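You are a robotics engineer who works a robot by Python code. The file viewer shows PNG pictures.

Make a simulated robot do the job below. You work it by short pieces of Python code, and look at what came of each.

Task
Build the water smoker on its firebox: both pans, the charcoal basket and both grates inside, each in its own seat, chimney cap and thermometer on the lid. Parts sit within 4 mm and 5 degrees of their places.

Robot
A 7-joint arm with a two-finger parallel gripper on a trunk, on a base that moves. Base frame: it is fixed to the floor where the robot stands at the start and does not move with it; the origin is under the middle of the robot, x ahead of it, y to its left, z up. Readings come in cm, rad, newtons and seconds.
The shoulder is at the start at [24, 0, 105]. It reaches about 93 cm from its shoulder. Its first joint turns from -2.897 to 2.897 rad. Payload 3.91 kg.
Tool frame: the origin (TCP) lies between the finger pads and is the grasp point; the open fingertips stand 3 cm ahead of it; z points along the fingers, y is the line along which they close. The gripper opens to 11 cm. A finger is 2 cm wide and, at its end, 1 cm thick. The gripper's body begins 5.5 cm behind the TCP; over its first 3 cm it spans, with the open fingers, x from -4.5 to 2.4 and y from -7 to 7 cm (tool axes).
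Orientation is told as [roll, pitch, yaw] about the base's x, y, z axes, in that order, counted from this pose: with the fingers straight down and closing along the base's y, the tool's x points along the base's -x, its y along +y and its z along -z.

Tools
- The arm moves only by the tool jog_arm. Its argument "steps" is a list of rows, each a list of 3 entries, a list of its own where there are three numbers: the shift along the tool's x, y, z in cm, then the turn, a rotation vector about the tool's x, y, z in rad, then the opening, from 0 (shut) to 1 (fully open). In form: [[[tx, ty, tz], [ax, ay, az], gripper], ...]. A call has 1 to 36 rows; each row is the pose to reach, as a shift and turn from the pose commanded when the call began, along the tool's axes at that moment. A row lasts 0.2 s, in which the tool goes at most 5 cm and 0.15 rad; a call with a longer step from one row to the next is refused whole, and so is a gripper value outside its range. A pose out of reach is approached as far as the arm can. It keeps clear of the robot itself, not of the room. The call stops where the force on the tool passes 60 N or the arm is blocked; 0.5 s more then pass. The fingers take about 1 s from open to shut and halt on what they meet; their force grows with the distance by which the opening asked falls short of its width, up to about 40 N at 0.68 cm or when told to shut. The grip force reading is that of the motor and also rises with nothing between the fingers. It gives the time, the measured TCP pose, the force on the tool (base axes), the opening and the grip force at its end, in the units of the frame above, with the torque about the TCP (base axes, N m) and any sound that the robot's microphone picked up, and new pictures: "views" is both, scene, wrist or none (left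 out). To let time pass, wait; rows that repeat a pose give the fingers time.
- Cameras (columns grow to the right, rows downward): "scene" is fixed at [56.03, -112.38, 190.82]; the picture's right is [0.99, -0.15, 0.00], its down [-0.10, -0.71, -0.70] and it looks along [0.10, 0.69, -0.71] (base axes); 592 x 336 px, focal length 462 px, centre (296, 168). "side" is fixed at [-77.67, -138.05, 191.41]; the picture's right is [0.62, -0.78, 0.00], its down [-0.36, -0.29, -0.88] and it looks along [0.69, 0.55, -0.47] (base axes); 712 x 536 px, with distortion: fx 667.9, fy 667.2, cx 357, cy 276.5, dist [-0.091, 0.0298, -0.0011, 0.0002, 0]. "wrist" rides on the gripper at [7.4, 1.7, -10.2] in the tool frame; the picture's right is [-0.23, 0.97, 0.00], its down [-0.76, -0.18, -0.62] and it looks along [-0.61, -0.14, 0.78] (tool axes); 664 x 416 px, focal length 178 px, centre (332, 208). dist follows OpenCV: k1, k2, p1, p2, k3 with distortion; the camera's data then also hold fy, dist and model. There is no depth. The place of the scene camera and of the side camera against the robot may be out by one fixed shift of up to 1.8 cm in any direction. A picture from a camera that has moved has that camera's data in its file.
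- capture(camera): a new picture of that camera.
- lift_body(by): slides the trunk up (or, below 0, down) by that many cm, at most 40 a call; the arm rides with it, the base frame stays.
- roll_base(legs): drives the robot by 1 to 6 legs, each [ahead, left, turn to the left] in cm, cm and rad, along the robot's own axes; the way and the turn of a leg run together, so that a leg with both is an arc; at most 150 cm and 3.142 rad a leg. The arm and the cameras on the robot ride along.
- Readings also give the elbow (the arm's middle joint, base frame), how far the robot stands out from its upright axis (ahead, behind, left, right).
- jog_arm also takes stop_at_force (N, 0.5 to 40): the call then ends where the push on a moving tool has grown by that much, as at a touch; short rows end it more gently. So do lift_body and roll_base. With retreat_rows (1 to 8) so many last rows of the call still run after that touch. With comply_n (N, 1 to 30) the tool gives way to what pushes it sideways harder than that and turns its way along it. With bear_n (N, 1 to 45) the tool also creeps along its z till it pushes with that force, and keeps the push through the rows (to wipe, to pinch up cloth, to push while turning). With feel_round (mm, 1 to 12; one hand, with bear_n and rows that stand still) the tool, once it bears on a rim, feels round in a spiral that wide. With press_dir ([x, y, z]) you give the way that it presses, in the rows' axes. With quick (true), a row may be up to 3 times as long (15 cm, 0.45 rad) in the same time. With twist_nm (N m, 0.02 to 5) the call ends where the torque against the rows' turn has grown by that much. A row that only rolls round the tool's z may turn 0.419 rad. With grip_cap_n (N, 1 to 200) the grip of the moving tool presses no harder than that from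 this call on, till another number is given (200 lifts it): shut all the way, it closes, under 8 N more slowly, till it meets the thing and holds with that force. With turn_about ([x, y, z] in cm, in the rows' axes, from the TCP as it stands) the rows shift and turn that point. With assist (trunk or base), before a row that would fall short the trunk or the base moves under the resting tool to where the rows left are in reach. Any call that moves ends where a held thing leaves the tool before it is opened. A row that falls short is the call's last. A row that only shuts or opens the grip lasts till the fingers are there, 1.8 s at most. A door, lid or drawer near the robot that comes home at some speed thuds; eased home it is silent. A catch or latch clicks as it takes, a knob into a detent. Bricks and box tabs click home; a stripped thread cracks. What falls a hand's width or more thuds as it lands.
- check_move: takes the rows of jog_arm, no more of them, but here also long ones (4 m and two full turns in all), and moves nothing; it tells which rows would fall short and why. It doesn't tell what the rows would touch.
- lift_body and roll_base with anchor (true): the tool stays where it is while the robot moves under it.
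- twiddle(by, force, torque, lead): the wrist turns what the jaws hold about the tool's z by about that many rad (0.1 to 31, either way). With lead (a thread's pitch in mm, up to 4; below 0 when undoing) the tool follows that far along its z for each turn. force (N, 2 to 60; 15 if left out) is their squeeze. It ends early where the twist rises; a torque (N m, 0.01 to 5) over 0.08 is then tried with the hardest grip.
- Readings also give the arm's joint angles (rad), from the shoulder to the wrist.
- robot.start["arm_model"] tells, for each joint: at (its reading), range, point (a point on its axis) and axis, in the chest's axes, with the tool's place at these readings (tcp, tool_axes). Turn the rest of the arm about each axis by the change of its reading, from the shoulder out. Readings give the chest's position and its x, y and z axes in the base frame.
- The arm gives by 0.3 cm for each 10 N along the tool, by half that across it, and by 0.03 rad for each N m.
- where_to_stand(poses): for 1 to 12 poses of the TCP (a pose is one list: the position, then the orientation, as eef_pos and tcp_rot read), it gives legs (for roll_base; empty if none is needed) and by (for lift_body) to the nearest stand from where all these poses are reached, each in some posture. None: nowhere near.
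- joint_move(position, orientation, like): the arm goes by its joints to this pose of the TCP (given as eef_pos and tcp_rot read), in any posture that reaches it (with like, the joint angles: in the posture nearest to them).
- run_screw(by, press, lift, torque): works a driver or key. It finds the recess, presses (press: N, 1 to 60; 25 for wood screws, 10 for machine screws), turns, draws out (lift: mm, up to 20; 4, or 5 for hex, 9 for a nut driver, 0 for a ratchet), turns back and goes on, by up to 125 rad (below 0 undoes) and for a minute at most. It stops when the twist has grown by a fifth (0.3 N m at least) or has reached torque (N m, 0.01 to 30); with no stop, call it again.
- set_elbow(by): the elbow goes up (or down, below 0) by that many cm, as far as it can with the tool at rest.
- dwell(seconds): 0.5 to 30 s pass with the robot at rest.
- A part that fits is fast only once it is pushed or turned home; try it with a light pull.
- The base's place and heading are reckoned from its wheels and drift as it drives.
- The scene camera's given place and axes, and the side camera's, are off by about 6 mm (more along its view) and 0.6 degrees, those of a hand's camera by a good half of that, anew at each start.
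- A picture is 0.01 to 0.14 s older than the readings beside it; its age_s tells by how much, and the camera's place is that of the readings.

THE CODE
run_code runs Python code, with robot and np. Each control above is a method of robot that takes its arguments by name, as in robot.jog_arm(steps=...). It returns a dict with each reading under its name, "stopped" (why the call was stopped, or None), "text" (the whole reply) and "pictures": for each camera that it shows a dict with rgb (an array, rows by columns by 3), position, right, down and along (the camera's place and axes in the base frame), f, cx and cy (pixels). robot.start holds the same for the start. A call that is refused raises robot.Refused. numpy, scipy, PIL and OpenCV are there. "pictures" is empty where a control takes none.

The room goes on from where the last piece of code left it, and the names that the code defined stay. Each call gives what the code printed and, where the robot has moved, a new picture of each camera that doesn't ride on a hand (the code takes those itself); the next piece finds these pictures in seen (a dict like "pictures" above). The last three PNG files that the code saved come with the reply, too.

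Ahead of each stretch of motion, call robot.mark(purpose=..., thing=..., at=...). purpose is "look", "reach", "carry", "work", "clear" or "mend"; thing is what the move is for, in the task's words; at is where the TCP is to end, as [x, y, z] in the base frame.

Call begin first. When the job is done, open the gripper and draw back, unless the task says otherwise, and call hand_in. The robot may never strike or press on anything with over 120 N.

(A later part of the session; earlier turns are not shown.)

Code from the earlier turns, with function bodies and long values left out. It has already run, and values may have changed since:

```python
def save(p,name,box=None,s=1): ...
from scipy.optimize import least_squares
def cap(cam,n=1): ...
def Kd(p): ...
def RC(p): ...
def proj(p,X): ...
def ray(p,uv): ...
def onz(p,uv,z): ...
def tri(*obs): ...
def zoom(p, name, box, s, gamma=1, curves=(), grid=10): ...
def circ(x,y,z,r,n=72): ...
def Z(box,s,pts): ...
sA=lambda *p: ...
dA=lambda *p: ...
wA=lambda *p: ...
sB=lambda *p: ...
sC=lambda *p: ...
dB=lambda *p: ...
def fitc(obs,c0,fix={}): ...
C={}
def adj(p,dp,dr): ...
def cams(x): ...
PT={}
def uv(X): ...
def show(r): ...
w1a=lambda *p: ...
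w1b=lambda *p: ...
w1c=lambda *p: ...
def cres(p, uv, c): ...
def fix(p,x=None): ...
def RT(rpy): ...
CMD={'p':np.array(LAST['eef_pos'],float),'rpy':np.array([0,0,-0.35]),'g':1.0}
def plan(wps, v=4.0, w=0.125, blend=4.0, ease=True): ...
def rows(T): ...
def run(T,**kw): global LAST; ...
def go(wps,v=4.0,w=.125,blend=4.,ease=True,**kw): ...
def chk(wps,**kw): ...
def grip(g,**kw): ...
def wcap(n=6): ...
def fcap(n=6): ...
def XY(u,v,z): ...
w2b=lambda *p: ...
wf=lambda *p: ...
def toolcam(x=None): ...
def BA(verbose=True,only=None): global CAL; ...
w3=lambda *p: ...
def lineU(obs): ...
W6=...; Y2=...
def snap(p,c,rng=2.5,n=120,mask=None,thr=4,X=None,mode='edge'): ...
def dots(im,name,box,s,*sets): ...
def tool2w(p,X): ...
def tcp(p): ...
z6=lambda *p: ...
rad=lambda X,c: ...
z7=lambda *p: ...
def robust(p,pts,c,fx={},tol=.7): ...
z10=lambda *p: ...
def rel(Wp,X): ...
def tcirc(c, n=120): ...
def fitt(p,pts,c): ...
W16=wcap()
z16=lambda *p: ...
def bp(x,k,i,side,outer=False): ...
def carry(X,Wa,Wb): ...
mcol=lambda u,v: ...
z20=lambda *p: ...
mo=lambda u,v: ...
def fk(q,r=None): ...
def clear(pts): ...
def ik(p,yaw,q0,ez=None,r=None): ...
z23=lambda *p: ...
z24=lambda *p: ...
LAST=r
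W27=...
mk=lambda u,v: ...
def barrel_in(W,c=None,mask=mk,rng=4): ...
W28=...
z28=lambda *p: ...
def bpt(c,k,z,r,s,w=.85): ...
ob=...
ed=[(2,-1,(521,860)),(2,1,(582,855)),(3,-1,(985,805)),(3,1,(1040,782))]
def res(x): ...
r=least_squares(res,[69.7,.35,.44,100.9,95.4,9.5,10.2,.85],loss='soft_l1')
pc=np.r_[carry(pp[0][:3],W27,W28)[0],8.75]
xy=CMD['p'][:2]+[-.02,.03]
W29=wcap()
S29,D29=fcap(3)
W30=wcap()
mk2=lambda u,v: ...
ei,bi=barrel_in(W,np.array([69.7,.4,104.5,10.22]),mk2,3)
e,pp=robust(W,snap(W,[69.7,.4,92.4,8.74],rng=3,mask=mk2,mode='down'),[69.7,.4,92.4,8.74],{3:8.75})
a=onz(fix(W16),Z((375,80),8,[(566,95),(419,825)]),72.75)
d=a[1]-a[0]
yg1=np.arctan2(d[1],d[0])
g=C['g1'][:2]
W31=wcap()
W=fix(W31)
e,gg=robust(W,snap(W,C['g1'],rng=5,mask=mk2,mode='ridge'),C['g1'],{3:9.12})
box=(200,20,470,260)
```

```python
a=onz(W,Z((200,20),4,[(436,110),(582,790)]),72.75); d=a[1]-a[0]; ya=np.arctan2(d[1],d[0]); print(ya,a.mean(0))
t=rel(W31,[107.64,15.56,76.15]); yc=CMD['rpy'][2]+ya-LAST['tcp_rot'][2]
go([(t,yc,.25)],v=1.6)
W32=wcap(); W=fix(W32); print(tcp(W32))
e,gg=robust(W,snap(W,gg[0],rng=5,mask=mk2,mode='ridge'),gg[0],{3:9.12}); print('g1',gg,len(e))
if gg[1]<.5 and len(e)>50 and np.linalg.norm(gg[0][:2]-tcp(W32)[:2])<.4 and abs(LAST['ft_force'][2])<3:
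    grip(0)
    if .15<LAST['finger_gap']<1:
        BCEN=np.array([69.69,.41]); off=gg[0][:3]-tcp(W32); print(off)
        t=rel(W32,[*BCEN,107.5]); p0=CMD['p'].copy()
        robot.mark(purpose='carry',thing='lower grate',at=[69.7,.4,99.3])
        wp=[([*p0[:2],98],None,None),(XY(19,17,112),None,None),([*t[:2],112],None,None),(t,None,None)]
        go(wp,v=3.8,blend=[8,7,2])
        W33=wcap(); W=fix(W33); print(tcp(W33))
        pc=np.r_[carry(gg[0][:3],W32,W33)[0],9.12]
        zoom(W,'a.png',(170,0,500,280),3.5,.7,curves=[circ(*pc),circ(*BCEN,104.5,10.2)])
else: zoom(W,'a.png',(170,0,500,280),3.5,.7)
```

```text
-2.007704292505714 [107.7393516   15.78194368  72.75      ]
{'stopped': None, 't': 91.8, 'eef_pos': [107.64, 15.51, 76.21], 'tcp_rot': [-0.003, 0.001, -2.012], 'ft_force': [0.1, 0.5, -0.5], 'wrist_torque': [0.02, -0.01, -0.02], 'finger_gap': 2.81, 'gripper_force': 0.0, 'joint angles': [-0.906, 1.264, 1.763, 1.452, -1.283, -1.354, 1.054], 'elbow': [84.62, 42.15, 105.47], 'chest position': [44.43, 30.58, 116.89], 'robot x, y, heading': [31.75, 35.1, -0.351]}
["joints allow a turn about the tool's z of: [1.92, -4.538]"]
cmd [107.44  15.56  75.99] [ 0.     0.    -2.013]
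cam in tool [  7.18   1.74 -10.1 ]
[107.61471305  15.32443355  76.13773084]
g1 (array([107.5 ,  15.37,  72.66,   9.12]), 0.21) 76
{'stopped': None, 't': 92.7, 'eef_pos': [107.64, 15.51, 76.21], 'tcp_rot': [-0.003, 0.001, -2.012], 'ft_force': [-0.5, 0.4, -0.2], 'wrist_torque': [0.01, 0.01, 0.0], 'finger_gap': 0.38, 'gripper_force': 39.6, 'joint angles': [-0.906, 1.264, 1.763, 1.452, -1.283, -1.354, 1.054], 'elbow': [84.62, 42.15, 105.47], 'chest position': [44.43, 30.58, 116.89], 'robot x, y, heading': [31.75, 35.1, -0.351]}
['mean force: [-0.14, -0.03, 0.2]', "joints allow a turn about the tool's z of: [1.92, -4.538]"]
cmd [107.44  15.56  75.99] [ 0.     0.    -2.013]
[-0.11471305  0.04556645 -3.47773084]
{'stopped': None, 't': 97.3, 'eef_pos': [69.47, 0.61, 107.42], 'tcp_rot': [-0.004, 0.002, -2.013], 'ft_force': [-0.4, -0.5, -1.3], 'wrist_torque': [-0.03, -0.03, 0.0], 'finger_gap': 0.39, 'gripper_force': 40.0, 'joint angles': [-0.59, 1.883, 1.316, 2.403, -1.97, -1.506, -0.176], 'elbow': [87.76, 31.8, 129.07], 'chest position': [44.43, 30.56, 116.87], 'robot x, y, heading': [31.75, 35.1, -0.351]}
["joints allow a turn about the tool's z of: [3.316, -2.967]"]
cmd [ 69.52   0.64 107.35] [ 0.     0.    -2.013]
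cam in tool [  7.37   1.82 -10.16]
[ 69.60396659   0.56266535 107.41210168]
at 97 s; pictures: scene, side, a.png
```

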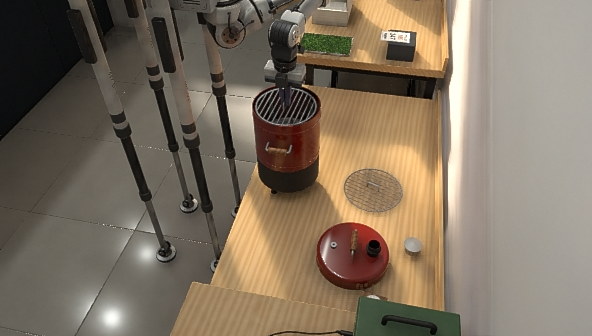

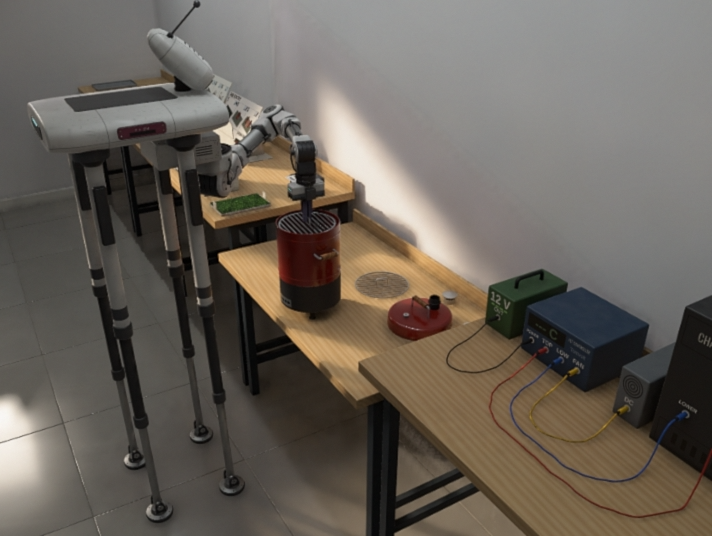

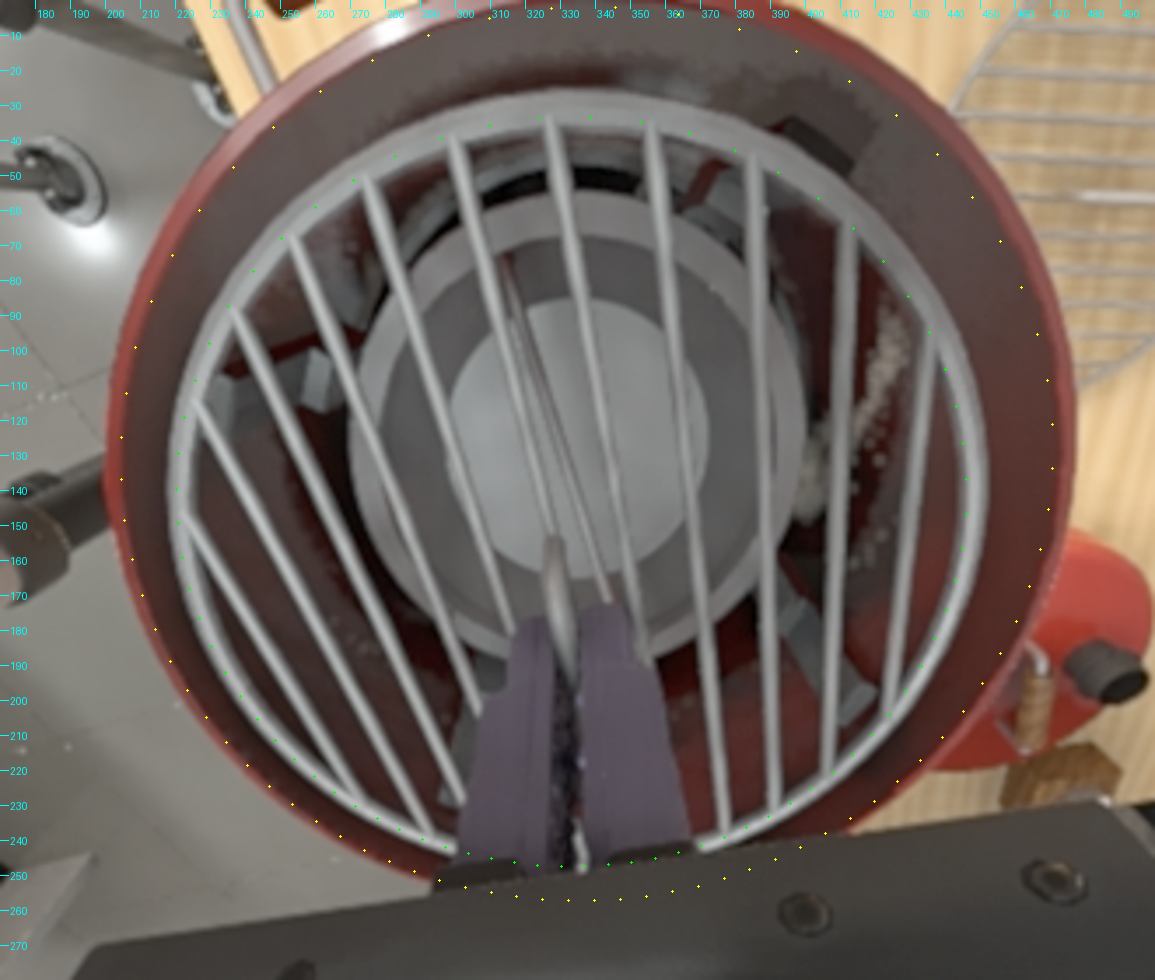

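```python
e,pp=robust(W,snap(W,pc+[0,0,0,.25],rng=4,mask=mk,mode='down'),pc,{2:pc[2]}); print('grate outer',pp,fitt(W,e,pp[0]))
def red(p):
    q=dict(p); a=p['rgb'].astype(float); ch=np.clip((a[...,0]-a[...,1])/(a.sum(2)+30)*500,0,255); q['rgb']=np.dstack([ch]*3).astype(np.uint8); return q
def barrel_out(W,mask,c=np.array([69.69,.41,104.5,10.52])):
    for rg in(5,2):
        eo,bo=robust(W,snap(W,c,rng=rg,n=200,mask=mask,mode='up'),c,{2:104.5}); c=bo[0]
    return eo,bo,fitc([(W,eo)],c,fix={3:10.5})
eo,bo,bo2=barrel_out(W,lambda u,v:mk(u,v) and not(u>415 and v>148) and not(u<290 and v<145)); print('barrel outer',bo,bo2)
ew,wp_=robust(W,snap(W,[69.53,.45,92.37,8.75],rng=2.5,mask=lambda u,v:v<175,mode='down'),[69.53,.45,92.37,8.75],{3:8.75}); print('pan',wp_)
box=(170,0,500,280); dots(zoom(W,'a.png',box,3.5,.7),'a.png',box,3.5,e,eo,ew)
```

```text
grate outer (array([ 69.59,   0.55, 103.93,   9.4 ]), 0.19) (array([6.95950e+01, 5.50000e-01, 1.03931e+02, 1.00000e-03, 0.00000e+00]), 0.19)
barrel outer (array([ 69.76,   0.33, 104.5 ,  10.55]), 0.16) (array([ 69.78,   0.36, 104.57,  10.5 ]), 0.16)
pan (array([69.65,  0.44, 92.4 ,  8.75]), 0.26)
at 97 s; pictures: a.png
```

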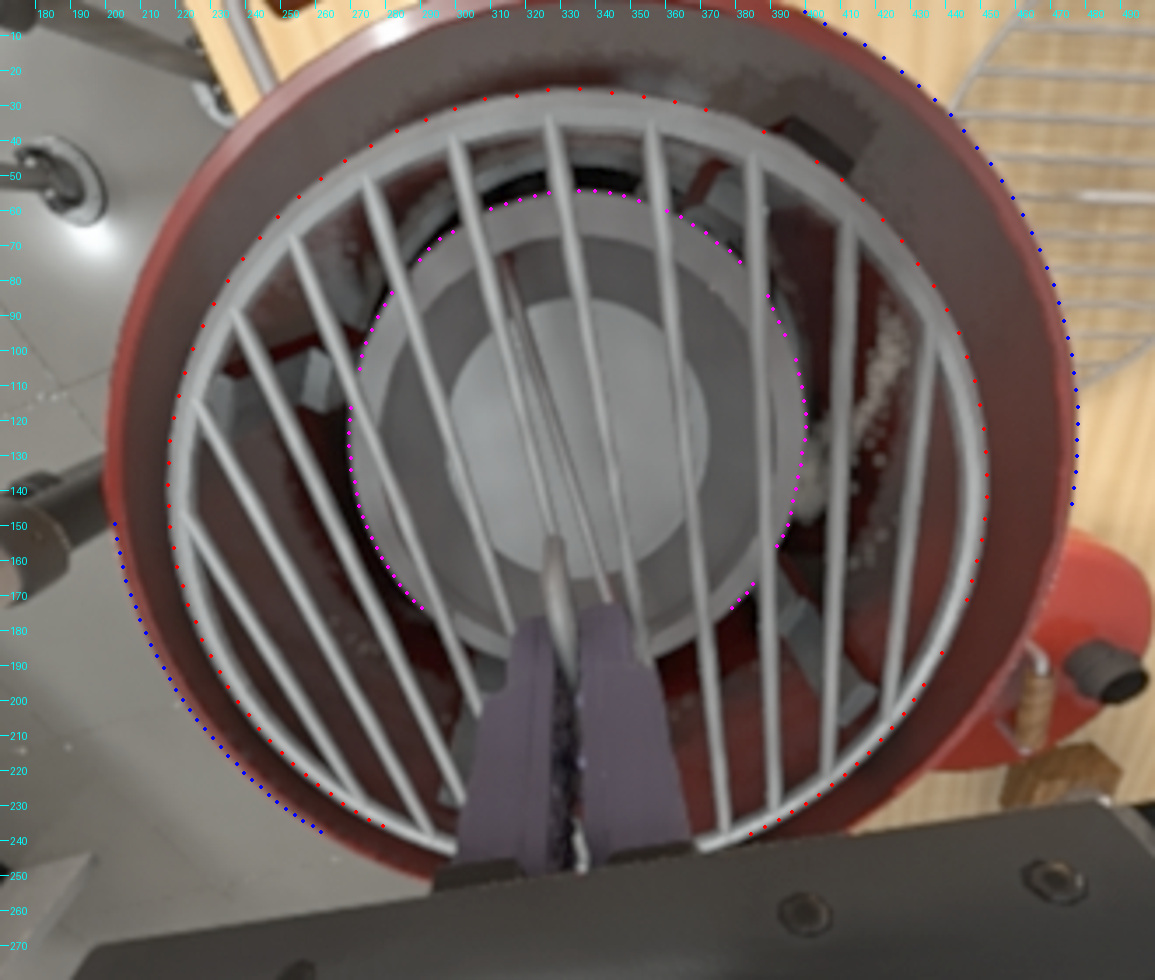

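```python
xy=CMD['p'][:2]+[.17,-.18]
go([([*xy,106.2],None,None),([*xy,98.4],None,None)],v=.48,blend=.5,stop_at_force=4)
W34=wcap(); W=fix(W34); print(tcp(W34)); zoom(W,'b.png',(130,0,540,280),3.5,.6)
```

```text
RESYNC
{'stopped': "stopped in row 20: the force on the tool changed by as much as was asked; the commanded pose now lies on the row's line, as far along as the tool got", 't': 101.8, 'eef_pos': [69.81, 0.4, 99.67], 'tcp_rot': [-0.004, 0.0, -2.012], 'ft_force': [0.4, 0.7, -0.3], 'wrist_torque': [0.02, -0.05, 0.02], 'finger_gap': 0.39, 'gripper_force': 40.0, 'joint angles': [-0.55, 1.815, 1.552, 2.443, -1.747, -1.396, -0.218], 'elbow': [88.78, 30.59, 125.77], 'chest position': [44.42, 30.59, 116.88], 'robot x, y, heading': [31.75, 35.1, -0.351]}
["joints allow a turn about the tool's z of: [3.142, -2.793]", "stopped in row 20: the force on the tool changed by as much as was asked; the commanded pose now lies on the row's line, as far along as the tool got"]
cmd [69.81  0.4  99.67] [ 0.     0.    -2.013]
cam in tool [  7.2    1.74 -10.09]
[69.79118005  0.22957906 99.58680134]
at 102 s; pictures: scene, side, b.png
```

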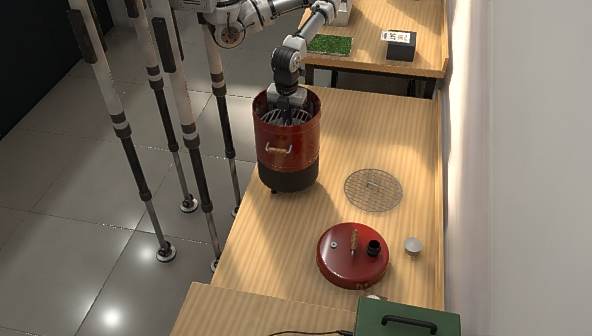

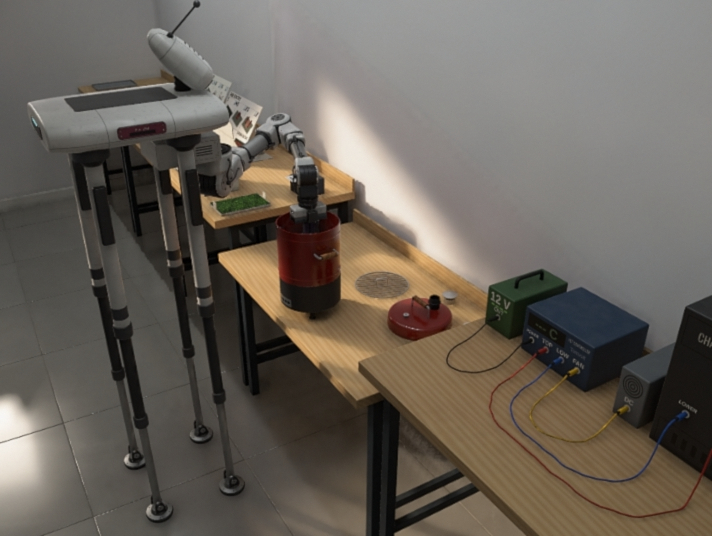

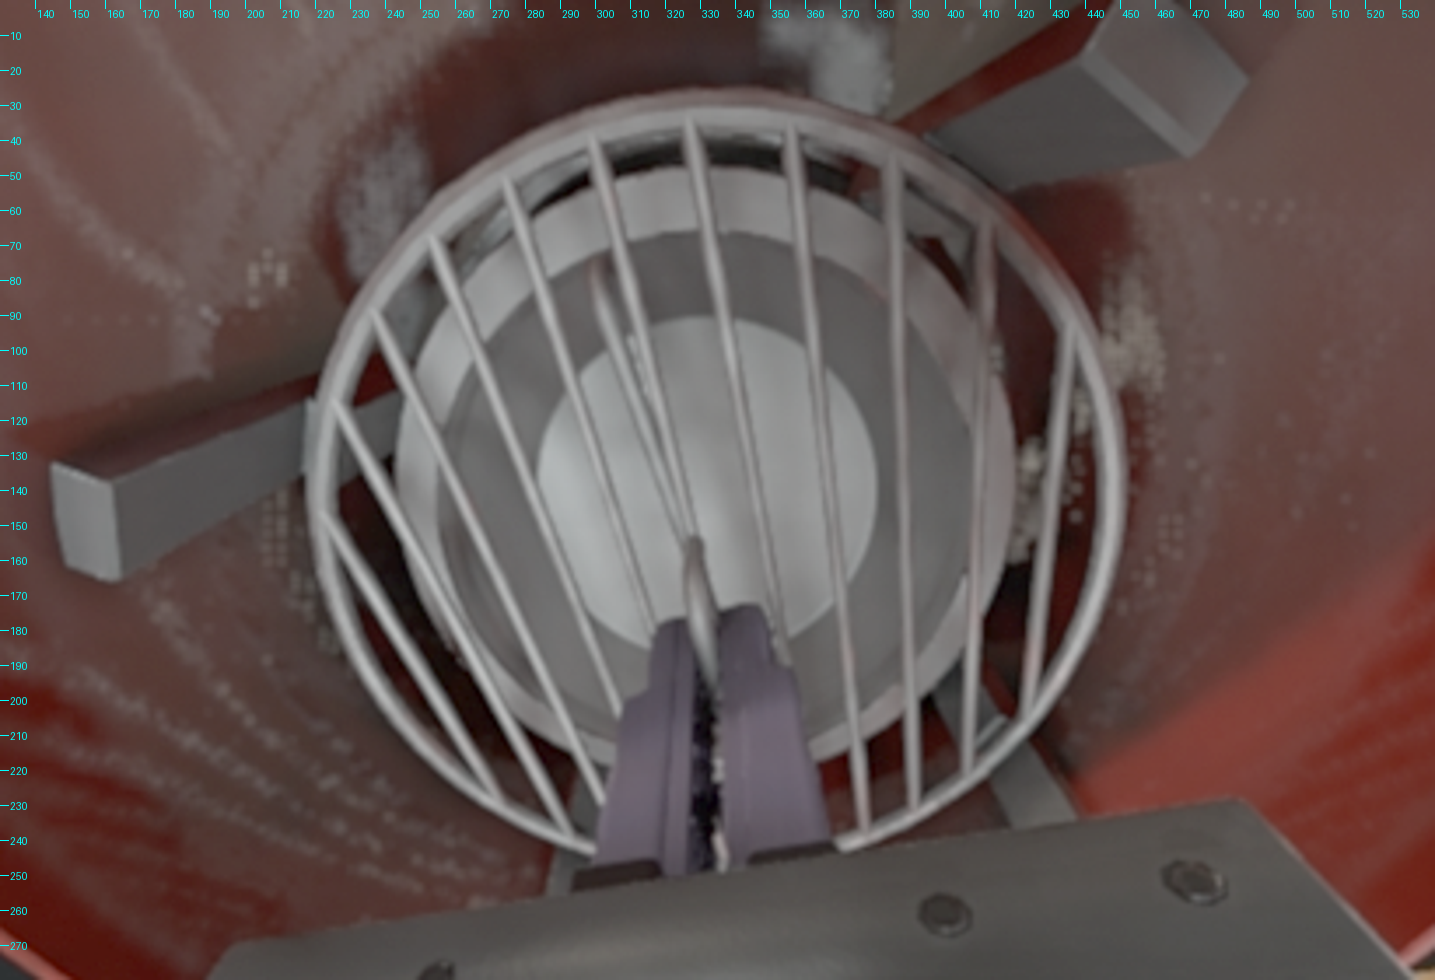

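```python
robot.mark(purpose='clear',thing='lower grate',at=[69.8,.4,110.])
run(np.array([np.r_[CMD['p']-[0,0,.1],CMD['rpy'],0],np.r_[CMD['p']-[0,0,.1],CMD['rpy'],.28]]))
go([([*CMD['p'][:2],110],None,None)],v=4)
W35=wcap(); W=fix(W35)
ei,bi=barrel_in(W,np.array([69.7,.4,104.5,10.22]),mk2,3); print('barrel',bi)
e,pp=robust(W,snap(W,[69.7,.4,96,9.4],rng=3,mask=mk2,mode='down'),[69.7,.4,96,9.4],{3:9.4}); print('grate',pp,fitt(W,e,pp[0]))
zoom(W,'a.png',(190,0,480,260),4,.6,curves=[circ(*pp[0]),circ(*bi[0])])
a=onz(fix(W6),Z((400,0),4,[(240,261),(718,337),(290,210),(760,286)]),72.75); d=a[1]-a[0]+a[3]-a[2]; yg2=np.arctan2(d[1],d[0]); print(yg2)
g=C['g2'][:2]
robot.mark(purpose='reach',thing='upper grate',at=[float(g[0]),float(g[1]),76.1])
wp=[(XY(25,0.3,110),-1.25,None),([*g,101],-.95,None),([*g,86],yg2,None),([*g,80.5],yg2,None)]
chk(wp); go(wp,blend=[7,5,2])
W36=wcap(); W=fix(W36); print(tcp(W36),clear(fk(LAST['joint angles'])[0]))
e,gg=robust(W,snap(W,C['g2'],rng=5,mask=mk2,mode='ridge'),C['g2'],{3:9.79}); print('g2',gg)
box=(200,10,470,260); dots(zoom(W,'b.png',box,4,.8),'b.png',box,4,e)
```

```text
{'stopped': None, 't': 102.7, 'eef_pos': [69.83, 0.37, 99.67], 'tcp_rot': [-0.004, 0.0, -2.012], 'ft_force': [0.0, -0.3, -0.3], 'wrist_torque': [-0.03, 0.01, -0.01], 'finger_gap': 3.1, 'gripper_force': 0.0, 'joint angles': [-0.55, 1.815, 1.552, 2.443, -1.747, -1.396, -0.218], 'elbow': [88.78, 30.59, 125.77], 'chest position': [44.43, 30.58, 116.89], 'robot x, y, heading': [31.75, 35.1, -0.351]}
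["joints allow a turn about the tool's z of: [3.142, -2.793]"]
cmd [69.81  0.4  99.57] [ 0.     0.    -2.013]
{'stopped': None, 't': 104.1, 'eef_pos': [69.62, 0.37, 110.07], 'tcp_rot': [-0.004, 0.0, -2.012], 'ft_force': [0.2, -0.4, 0.6], 'wrist_torque': [0.02, -0.01, 0.0], 'finger_gap': 3.1, 'gripper_force': 0.0, 'joint angles': [-0.59, 1.906, 1.25, 2.361, -2.033, -1.546, -0.159], 'elbow': [87.33, 31.85, 129.79], 'chest position': [44.43, 30.58, 116.89], 'robot x, y, heading': [31.75, 35.1, -0.351]}
["joints allow a turn about the tool's z of: [3.316, -2.967]"]
cmd [ 69.81   0.4  110.  ] [ 0.     0.    -2.013]
cam in tool [  7.28   1.88 -10.26]
barrel (array([ 69.81,   0.38, 104.5 ,  10.25]), 0.32)
grate (array([69.76,  0.16, 95.95,  9.4 ]), 0.49) (array([ 6.9665e+01,  2.1100e-01,  9.5971e+01,  1.1000e-02, -5.5000e-02]), 0.3)
-0.6938561131935878
16 every row is in reach
{'stopped': None, 't': 107.8, 'eef_pos': [97.47, -10.0, 80.62], 'tcp_rot': [0.003, 0.004, -0.696], 'ft_force': [0.3, 0.4, 0.6], 'wrist_torque': [-0.01, -0.02, 0.03], 'finger_gap': 3.1, 'gripper_force': 0.0, 'joint angles': [-0.34, 1.48, 1.885, 1.412, -1.529, -1.251, -0.749], 'elbow': [89.71, 23.27, 112.6], 'chest position': [44.43, 30.58, 116.88], 'robot x, y, heading': [31.75, 35.1, -0.351]}
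["joints allow a turn about the tool's z of: [3.665, -2.269]"]
cmd [97.61 -9.91 80.5 ] [ 0.     0.    -0.694]
cam in tool [  7.29   1.61 -10.08]
[ 97.47930946 -10.09858894  80.52564725] (np.float64(15.6), array([ 95.7,   2.9, 105.3]))
g2 (array([97.58, -9.98, 72.61,  9.79]), 0.23)
at 108 s; pictures: scene, side, a.png, b.png
```

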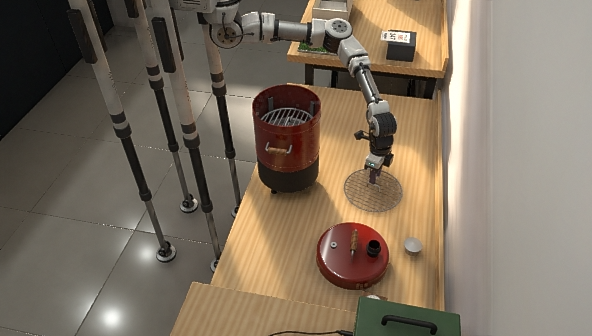

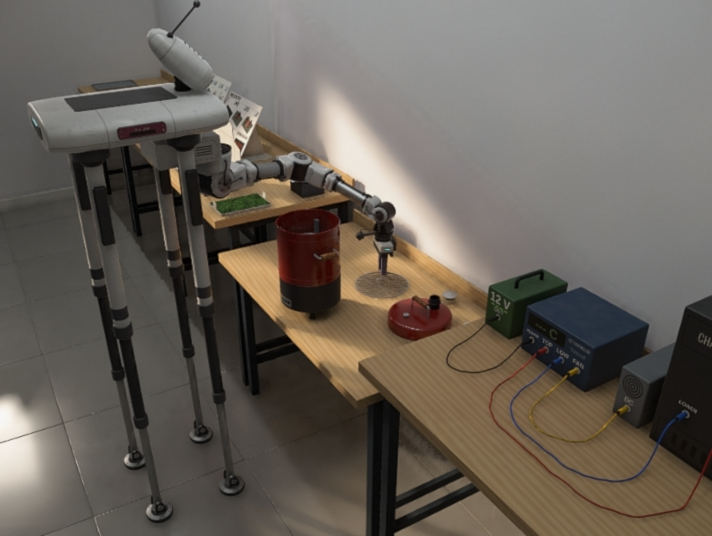

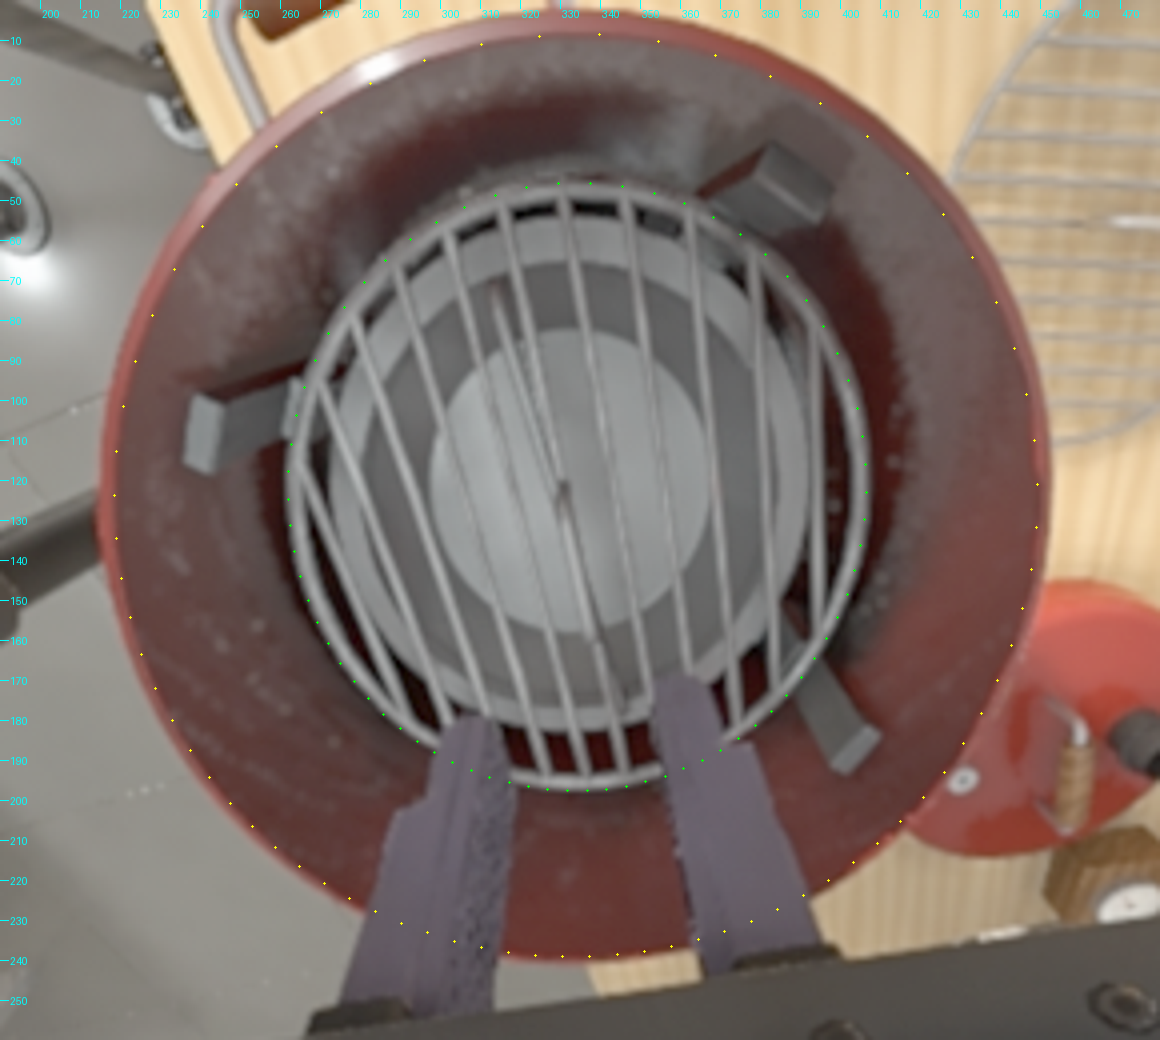

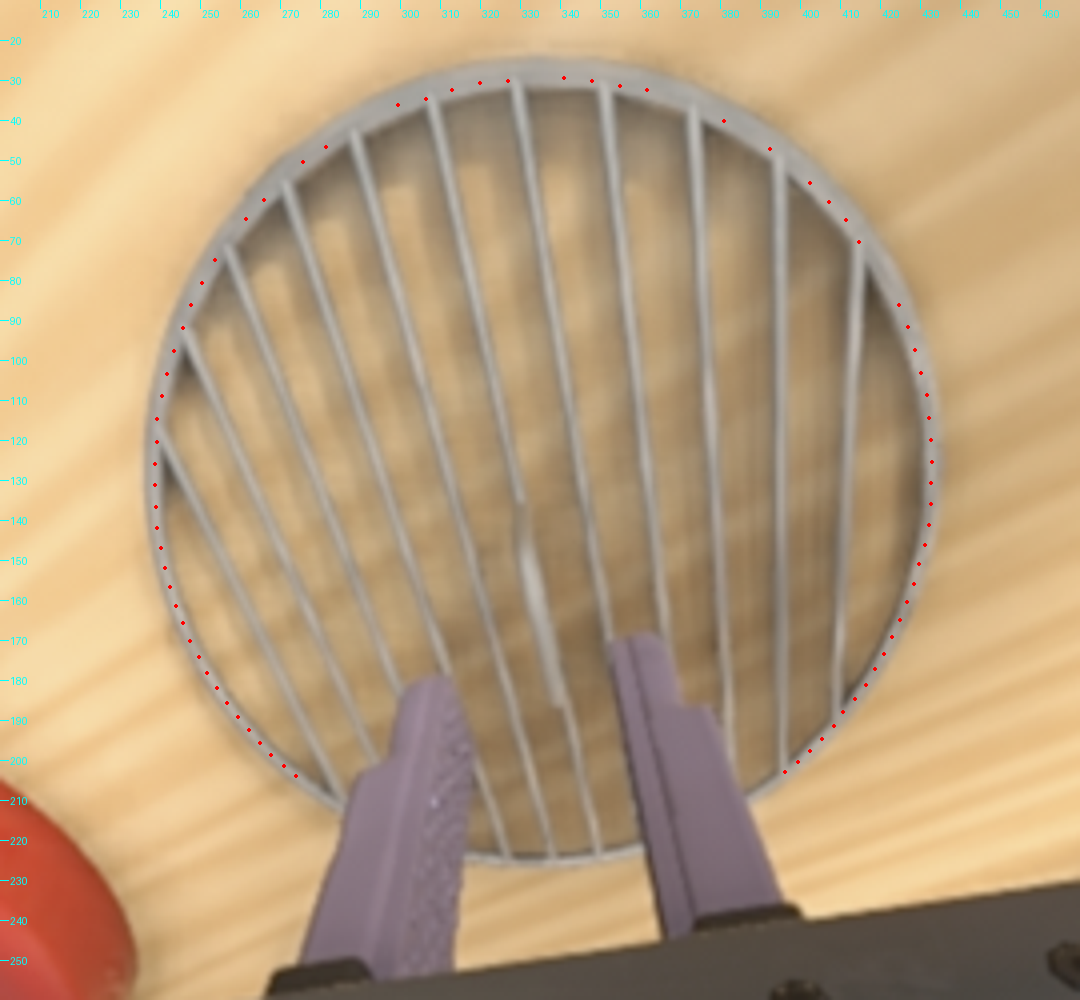

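```python
a=onz(W,Z((200,10),4,[(433,105),(597,848)]),72.72); d=a[1]-a[0]; ya=np.arctan2(d[1],d[0]); print(ya,a.mean(0))
t=rel(W36,[97.55,-9.96,76.15]); yc=CMD['rpy'][2]+ya-LAST['tcp_rot'][2]
go([(t,yc,.25)],v=1.6)
W37=wcap(); W=fix(W37); print(tcp(W37))
e,gg=robust(W,snap(W,gg[0],rng=5,mask=mk2,mode='ridge'),gg[0],{3:9.79}); print('g2',gg,len(e))
if gg[1]<.5 and len(e)>50 and np.linalg.norm(gg[0][:2]-tcp(W37)[:2])<.4 and abs(LAST['ft_force'][2])<3:
    grip(0)
    if .15<LAST['finger_gap']<1:
        BCEN=np.array([69.75,.36]); off=gg[0][:3]-tcp(W37); print(off)
        t=rel(W37,[*BCEN,109.2]); p0=CMD['p'].copy()
        robot.mark(purpose='carry',thing='upper grate',at=[69.75,.36,104.8])
        wp=[([*p0[:2],80],None,None),([*p0[:2],112],-1.45,None),([*t[:2],112],Y2,None),(t,Y2,None)]
        go(wp,v=3.8,blend=[1,12,1.4])
        W38=wcap(); W=fix(W38); print(tcp(W38))
        pc=np.r_[carry(gg[0][:3],W37,W38)[0],9.79]
        zoom(W,'a.png',(170,0,500,280),4,.7,curves=[circ(*pc),circ(*BCEN,104.5,10.52)])
else: zoom(W,'a.png',(170,0,500,280),3.5,.7)
```

```text
-0.6997525572362946 [97.41627017 -9.83458205 72.72      ]
{'stopped': None, 't': 109.1, 'eef_pos': [97.68, -9.88, 76.37], 'tcp_rot': [0.003, 0.004, -0.696], 'ft_force': [0.5, -0.4, 1.2], 'wrist_torque': [-0.01, -0.03, 0.01], 'finger_gap': 2.8, 'gripper_force': 0.0, 'joint angles': [-0.316, 1.421, 1.927, 1.346, -1.497, -1.196, -0.726], 'elbow': [89.11, 22.6, 110.06], 'chest position': [44.44, 30.57, 116.85], 'robot x, y, heading': [31.75, 35.1, -0.351]}
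["joints allow a turn about the tool's z of: [3.665, -2.269]"]
cmd [97.68 -9.77 76.12] [ 0.     0.    -0.698]
cam in tool [  7.31   1.65 -10.09]
[97.69930946 -9.92858894 76.28564725]
g2 (array([ 97.61, -10.01,  72.71,   9.79]), 0.22) 79
{'stopped': None, 't': 110.1, 'eef_pos': [97.68, -9.89, 76.38], 'tcp_rot': [0.003, 0.004, -0.696], 'ft_force': [0.1, 0.7, 0.1], 'wrist_torque': [-0.01, 0.0, -0.03], 'finger_gap': 0.38, 'gripper_force': 40.1, 'joint angles': [-0.316, 1.421, 1.927, 1.346, -1.497, -1.196, -0.724], 'elbow': [89.11, 22.6, 110.06], 'chest position': [44.43, 30.58, 116.85], 'robot x, y, heading': [31.75, 35.1, -0.351]}
['mean force: [0.02, -0.13, -0.24]', "joints allow a turn about the tool's z of: [3.665, -2.269]"]
cmd [97.68 -9.77 76.12] [ 0.     0.    -0.698]
[-0.08930946 -0.08141106 -3.57564725]
{'stopped': None, 't': 114.4, 'eef_pos': [69.49, 0.58, 109.19], 'tcp_rot': [-0.002, -0.004, -1.93], 'ft_force': [0.2, 0.0, -1.7], 'wrist_torque': [-0.03, -0.01, 0.01], 'finger_gap': 0.38, 'gripper_force': 39.6, 'joint angles': [-0.595, 1.887, 1.264, 2.382, -2.007, -1.539, -0.25], 'elbow': [87.66, 32.01, 128.95], 'chest position': [44.44, 30.58, 116.89], 'robot x, y, heading': [31.75, 35.1, -0.351]}
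["joints allow a turn about the tool's z of: [3.316, -2.793]"]
cmd [ 69.73   0.52 109.04] [ 0.     0.    -1.925]
cam in tool [  7.21   1.81 -10.15]
[ 69.55665689   0.38943846 109.17290159]
at 114 s; pictures: scene, side, a.png
```

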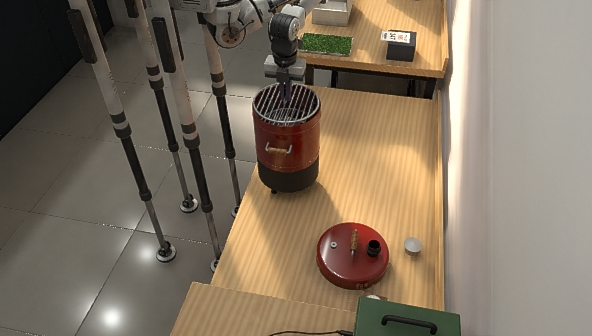

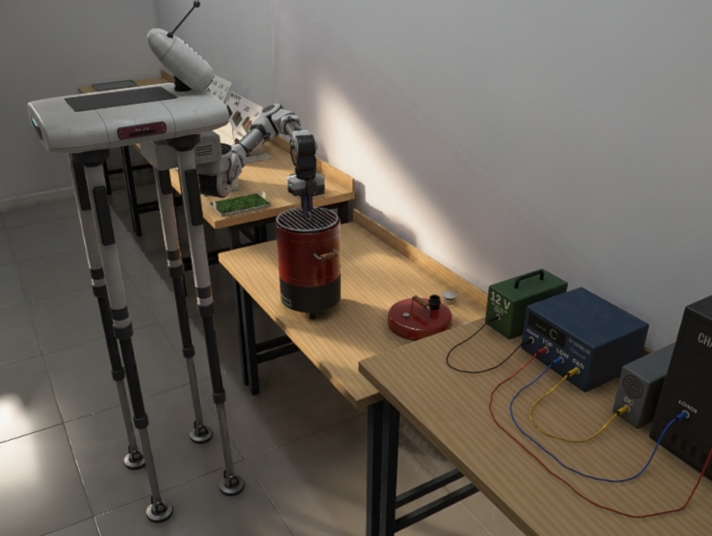

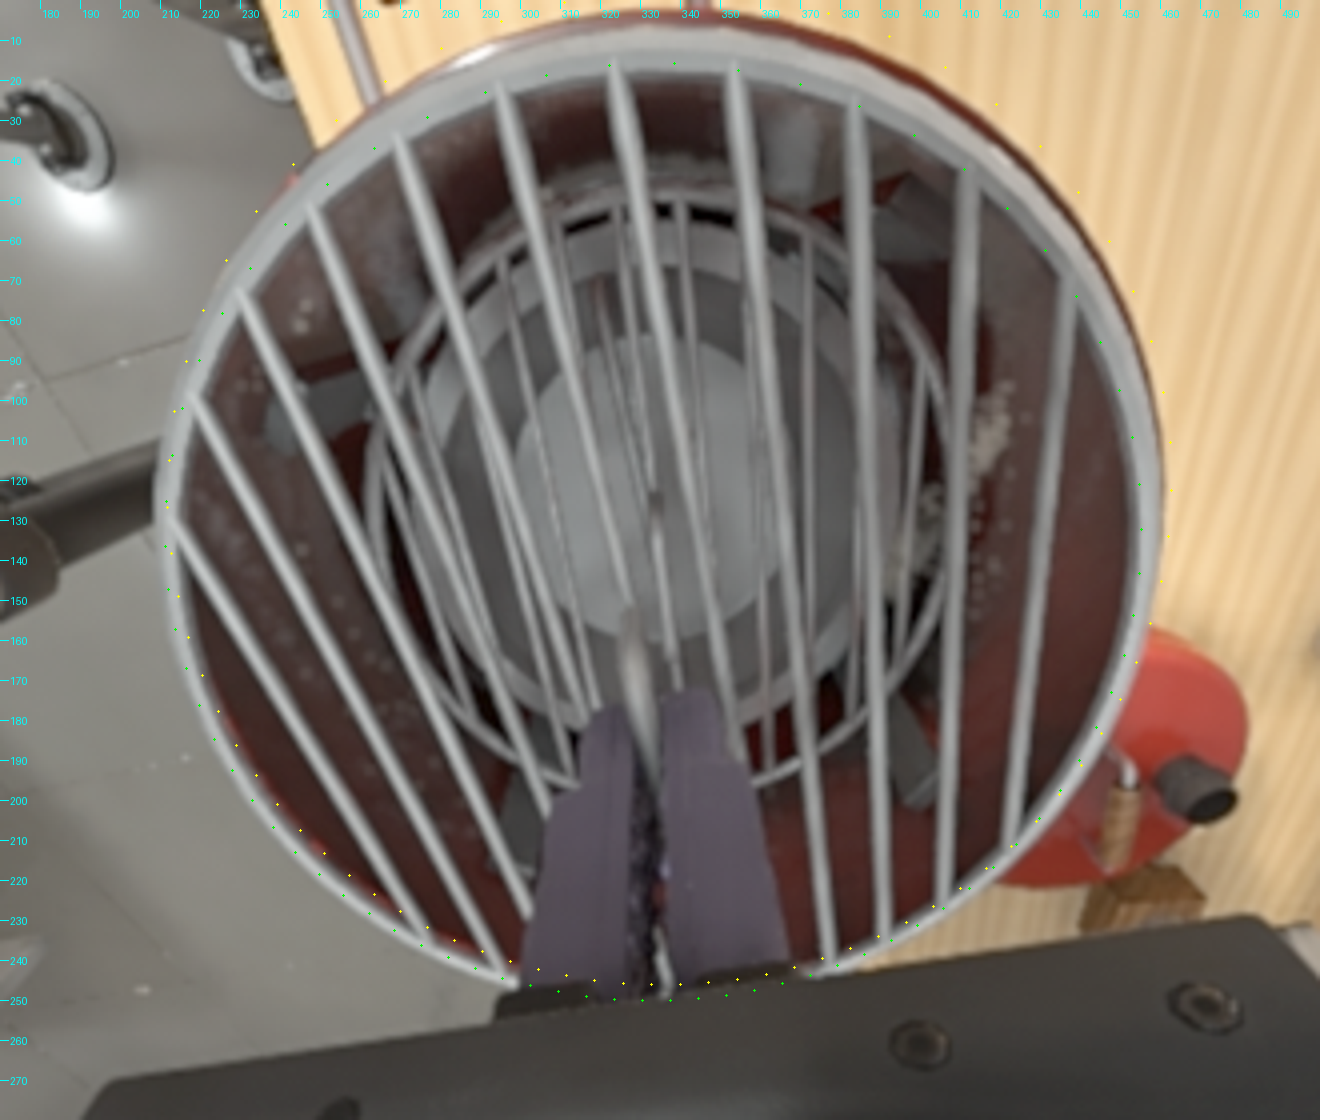

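```python
z38=lambda *p:Z((170,0),4,p)
e,pp=robust(W,snap(W,pc+[0.08,0,0,.27],rng=3,mask=lambda u,v:mk(u,v) and not(u>440 and 120<v<160) and not (u>370 and v>218),mode='down'),pc,{2:pc[2]}); print('grate outer',pp,fitt(W,e,pp[0]))
eo=snap(W,[69.7,.2,104.5,10.5],rng=4,n=240,mask=lambda u,v:u>350 and v<110,mode='up')
eo=np.r_[eo,z38((283,183),(320,143),(410,80),(550,24),(620,12))]
print('barrel',fitc([(W,eo)],[69.7,.2,104.5,10.53],fix={2:104.5,3:10.53}),fitc([(W,eo)],[69.7,.2,104.5,10.53],fix={2:104.5}))
for w in(W30,W35):
    q=fix(w); ee=snap(q,[69.75,.35,104.5,10.53],rng=4,n=240,mask=lambda u,v:(u>350 and v<140) or (u<280 and 150<v<225) or (315<u<355 and v>200),mode='up'); print('ref',robust(q,ee,[69.7,.2,104.5,10.53],{2:104.5})[1],robust(q,ee[ee[:,1]<110],[69.7,.2,104.5,10.53],{2:104.5,3:10.53})[1])
for w in(W35,W38):
    q=fix(w); ee=snap(q,[69.76,.2,95.95,9.4],rng=2,n=240,mask=lambda u,v:v>70 and not(290<u<365 and v>160),mode='down'); ee,f_=robust(q,ee,[69.76,.2,95.95,9.4],{2:95.95},tol=.4); print('g1',f_,fitt(q,ee,f_[0]))
print('chim',onz(W,z38((1214,803)),80.68),PT['chim'],onz(fix(W30),Z((190,0),4,[(1123,793)]),80.68),onz(fix(W33),Z((170,0),3.5,[(1123,686)]),80.68))
box=(170,0,500,280); dots(zoom(W,'a.png',box,4,.7),'a.png',box,4,e,eo,ee)
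```

```text
grate outer (array([ 69.56,   0.43, 105.6 ,  10.03]), 0.3) (array([ 6.95840e+01,  4.34000e-01,  1.05589e+02, -3.00000e-03,
        6.00000e-03]), 0.28)
barrel (array([ 69.58,   0.26, 104.5 ,  10.53]), 0.28) (array([ 69.5 ,   0.2 , 104.5 ,  10.63]), 0.17)
ref (array([ 69.67,   0.41, 104.5 ,  10.47]), 0.22) (array([ 69.62,   0.38, 104.5 ,  10.53]), 0.13)
ref (array([ 69.79,   0.36, 104.5 ,  10.54]), 0.22) (array([ 69.8 ,   0.35, 104.5 ,  10.53]), 0.14)
g1 (array([69.89,  0.25, 95.95,  9.4 ]), 0.15) (array([ 6.9896e+01,  2.6500e-01,  9.5941e+01, -4.0000e-03,  3.0000e-03]), 0.15)
g1 (array([69.75,  0.17, 95.95,  9.4 ]), 0.25) (array([ 6.9718e+01,  1.0500e-01,  9.6004e+01,  2.2000e-02, -1.0000e-02]), 0.21)
chim [[ 89.59718243 -37.56257788  80.68      ]] [ 89.61593668 -37.60395084  80.67918212] [[ 89.47306787 -37.65179335  80.68      ]] [[ 89.614539   -37.63317461  80.68      ]]
at 114 s; pictures: a.png
```

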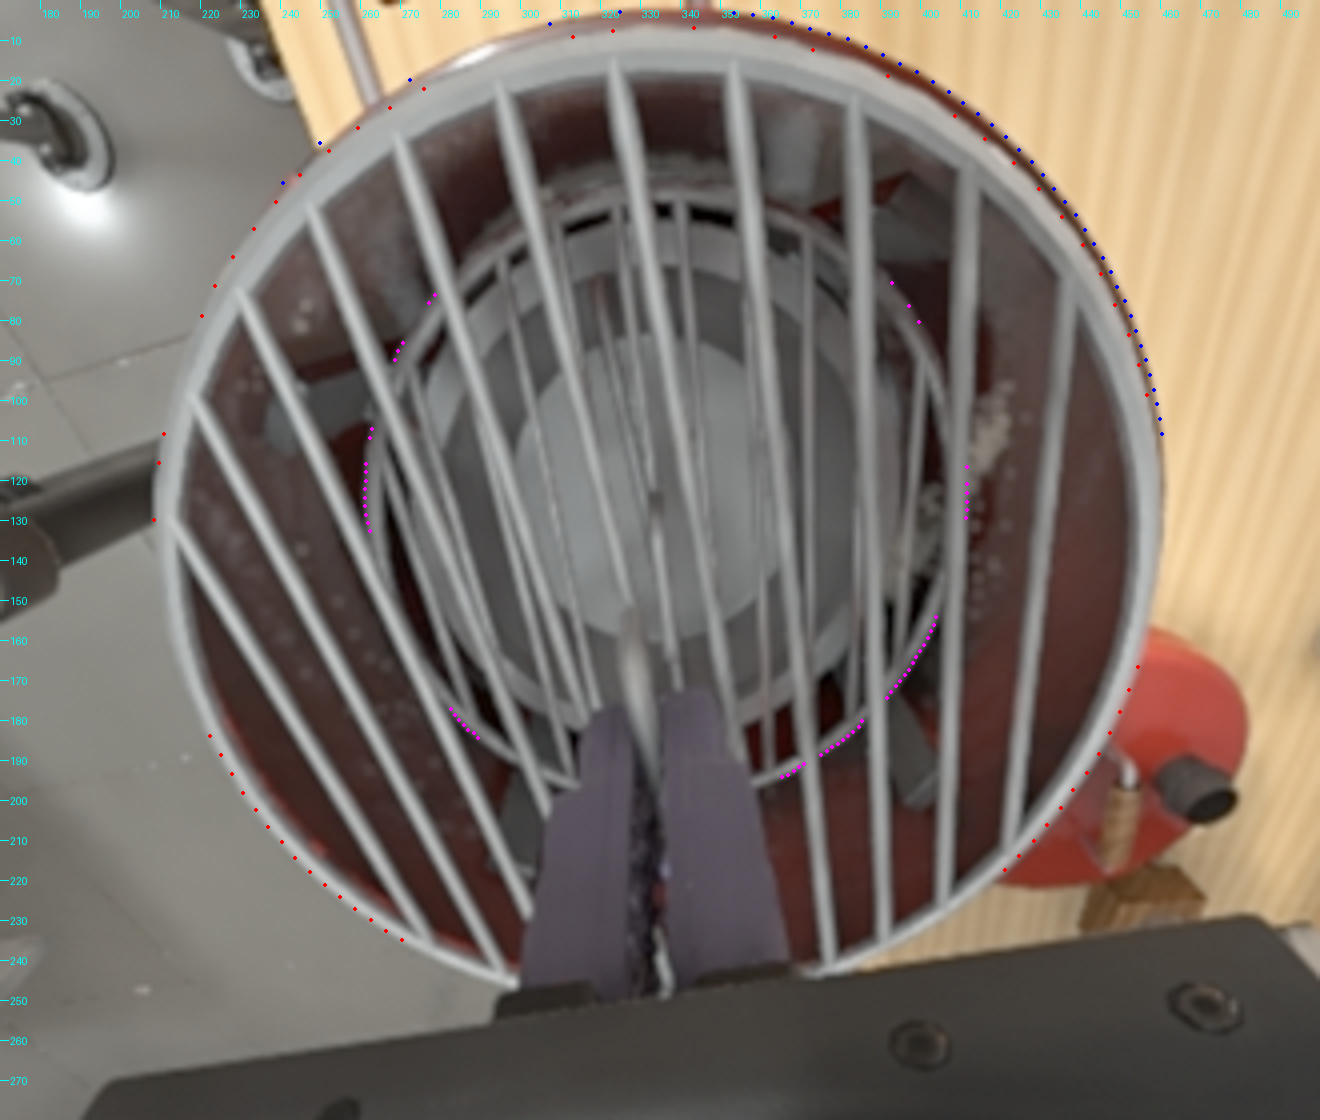

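```python
xy=CMD['p'][:2]+[.06,-.16]
go([([*xy,108.8],None,None),([*xy,104.0],None,None)],v=.42,blend=.15,stop_at_force=4)
W39=wcap(); W=fix(W39); print(tcp(W39)); zoom(W,'b.png',(130,0,540,280),3.5,.6)
```

```text
RESYNC
{'stopped': "stopped in row 13: the force on the tool changed by as much as was asked; the commanded pose now lies on the row's line, as far along as the tool got", 't': 117.6, 'eef_pos': [69.57, 0.45, 105.21], 'tcp_rot': [-0.002, -0.002, -1.928], 'ft_force': [-0.4, -0.6, -1.8], 'wrist_torque': [0.03, 0.01, 0.02], 'finger_gap': 0.38, 'gripper_force': 40.0, 'joint angles': [-0.578, 1.854, 1.377, 2.416, -1.901, -1.48, -0.271], 'elbow': [87.88, 31.43, 127.86], 'chest position': [44.42, 30.59, 116.88], 'robot x, y, heading': [31.75, 35.1, -0.351]}
["joints allow a turn about the tool's z of: [3.316, -2.793]", "stopped in row 13: the force on the tool changed by as much as was asked; the commanded pose now lies on the row's line, as far along as the tool got"]
cmd [ 69.57   0.45 105.21] [ 0.     0.    -1.925]
cam in tool [  7.26   1.97 -10.26]
[ 69.80642055   0.26007275 105.29812066]
at 118 s; pictures: scene, side, b.png
```

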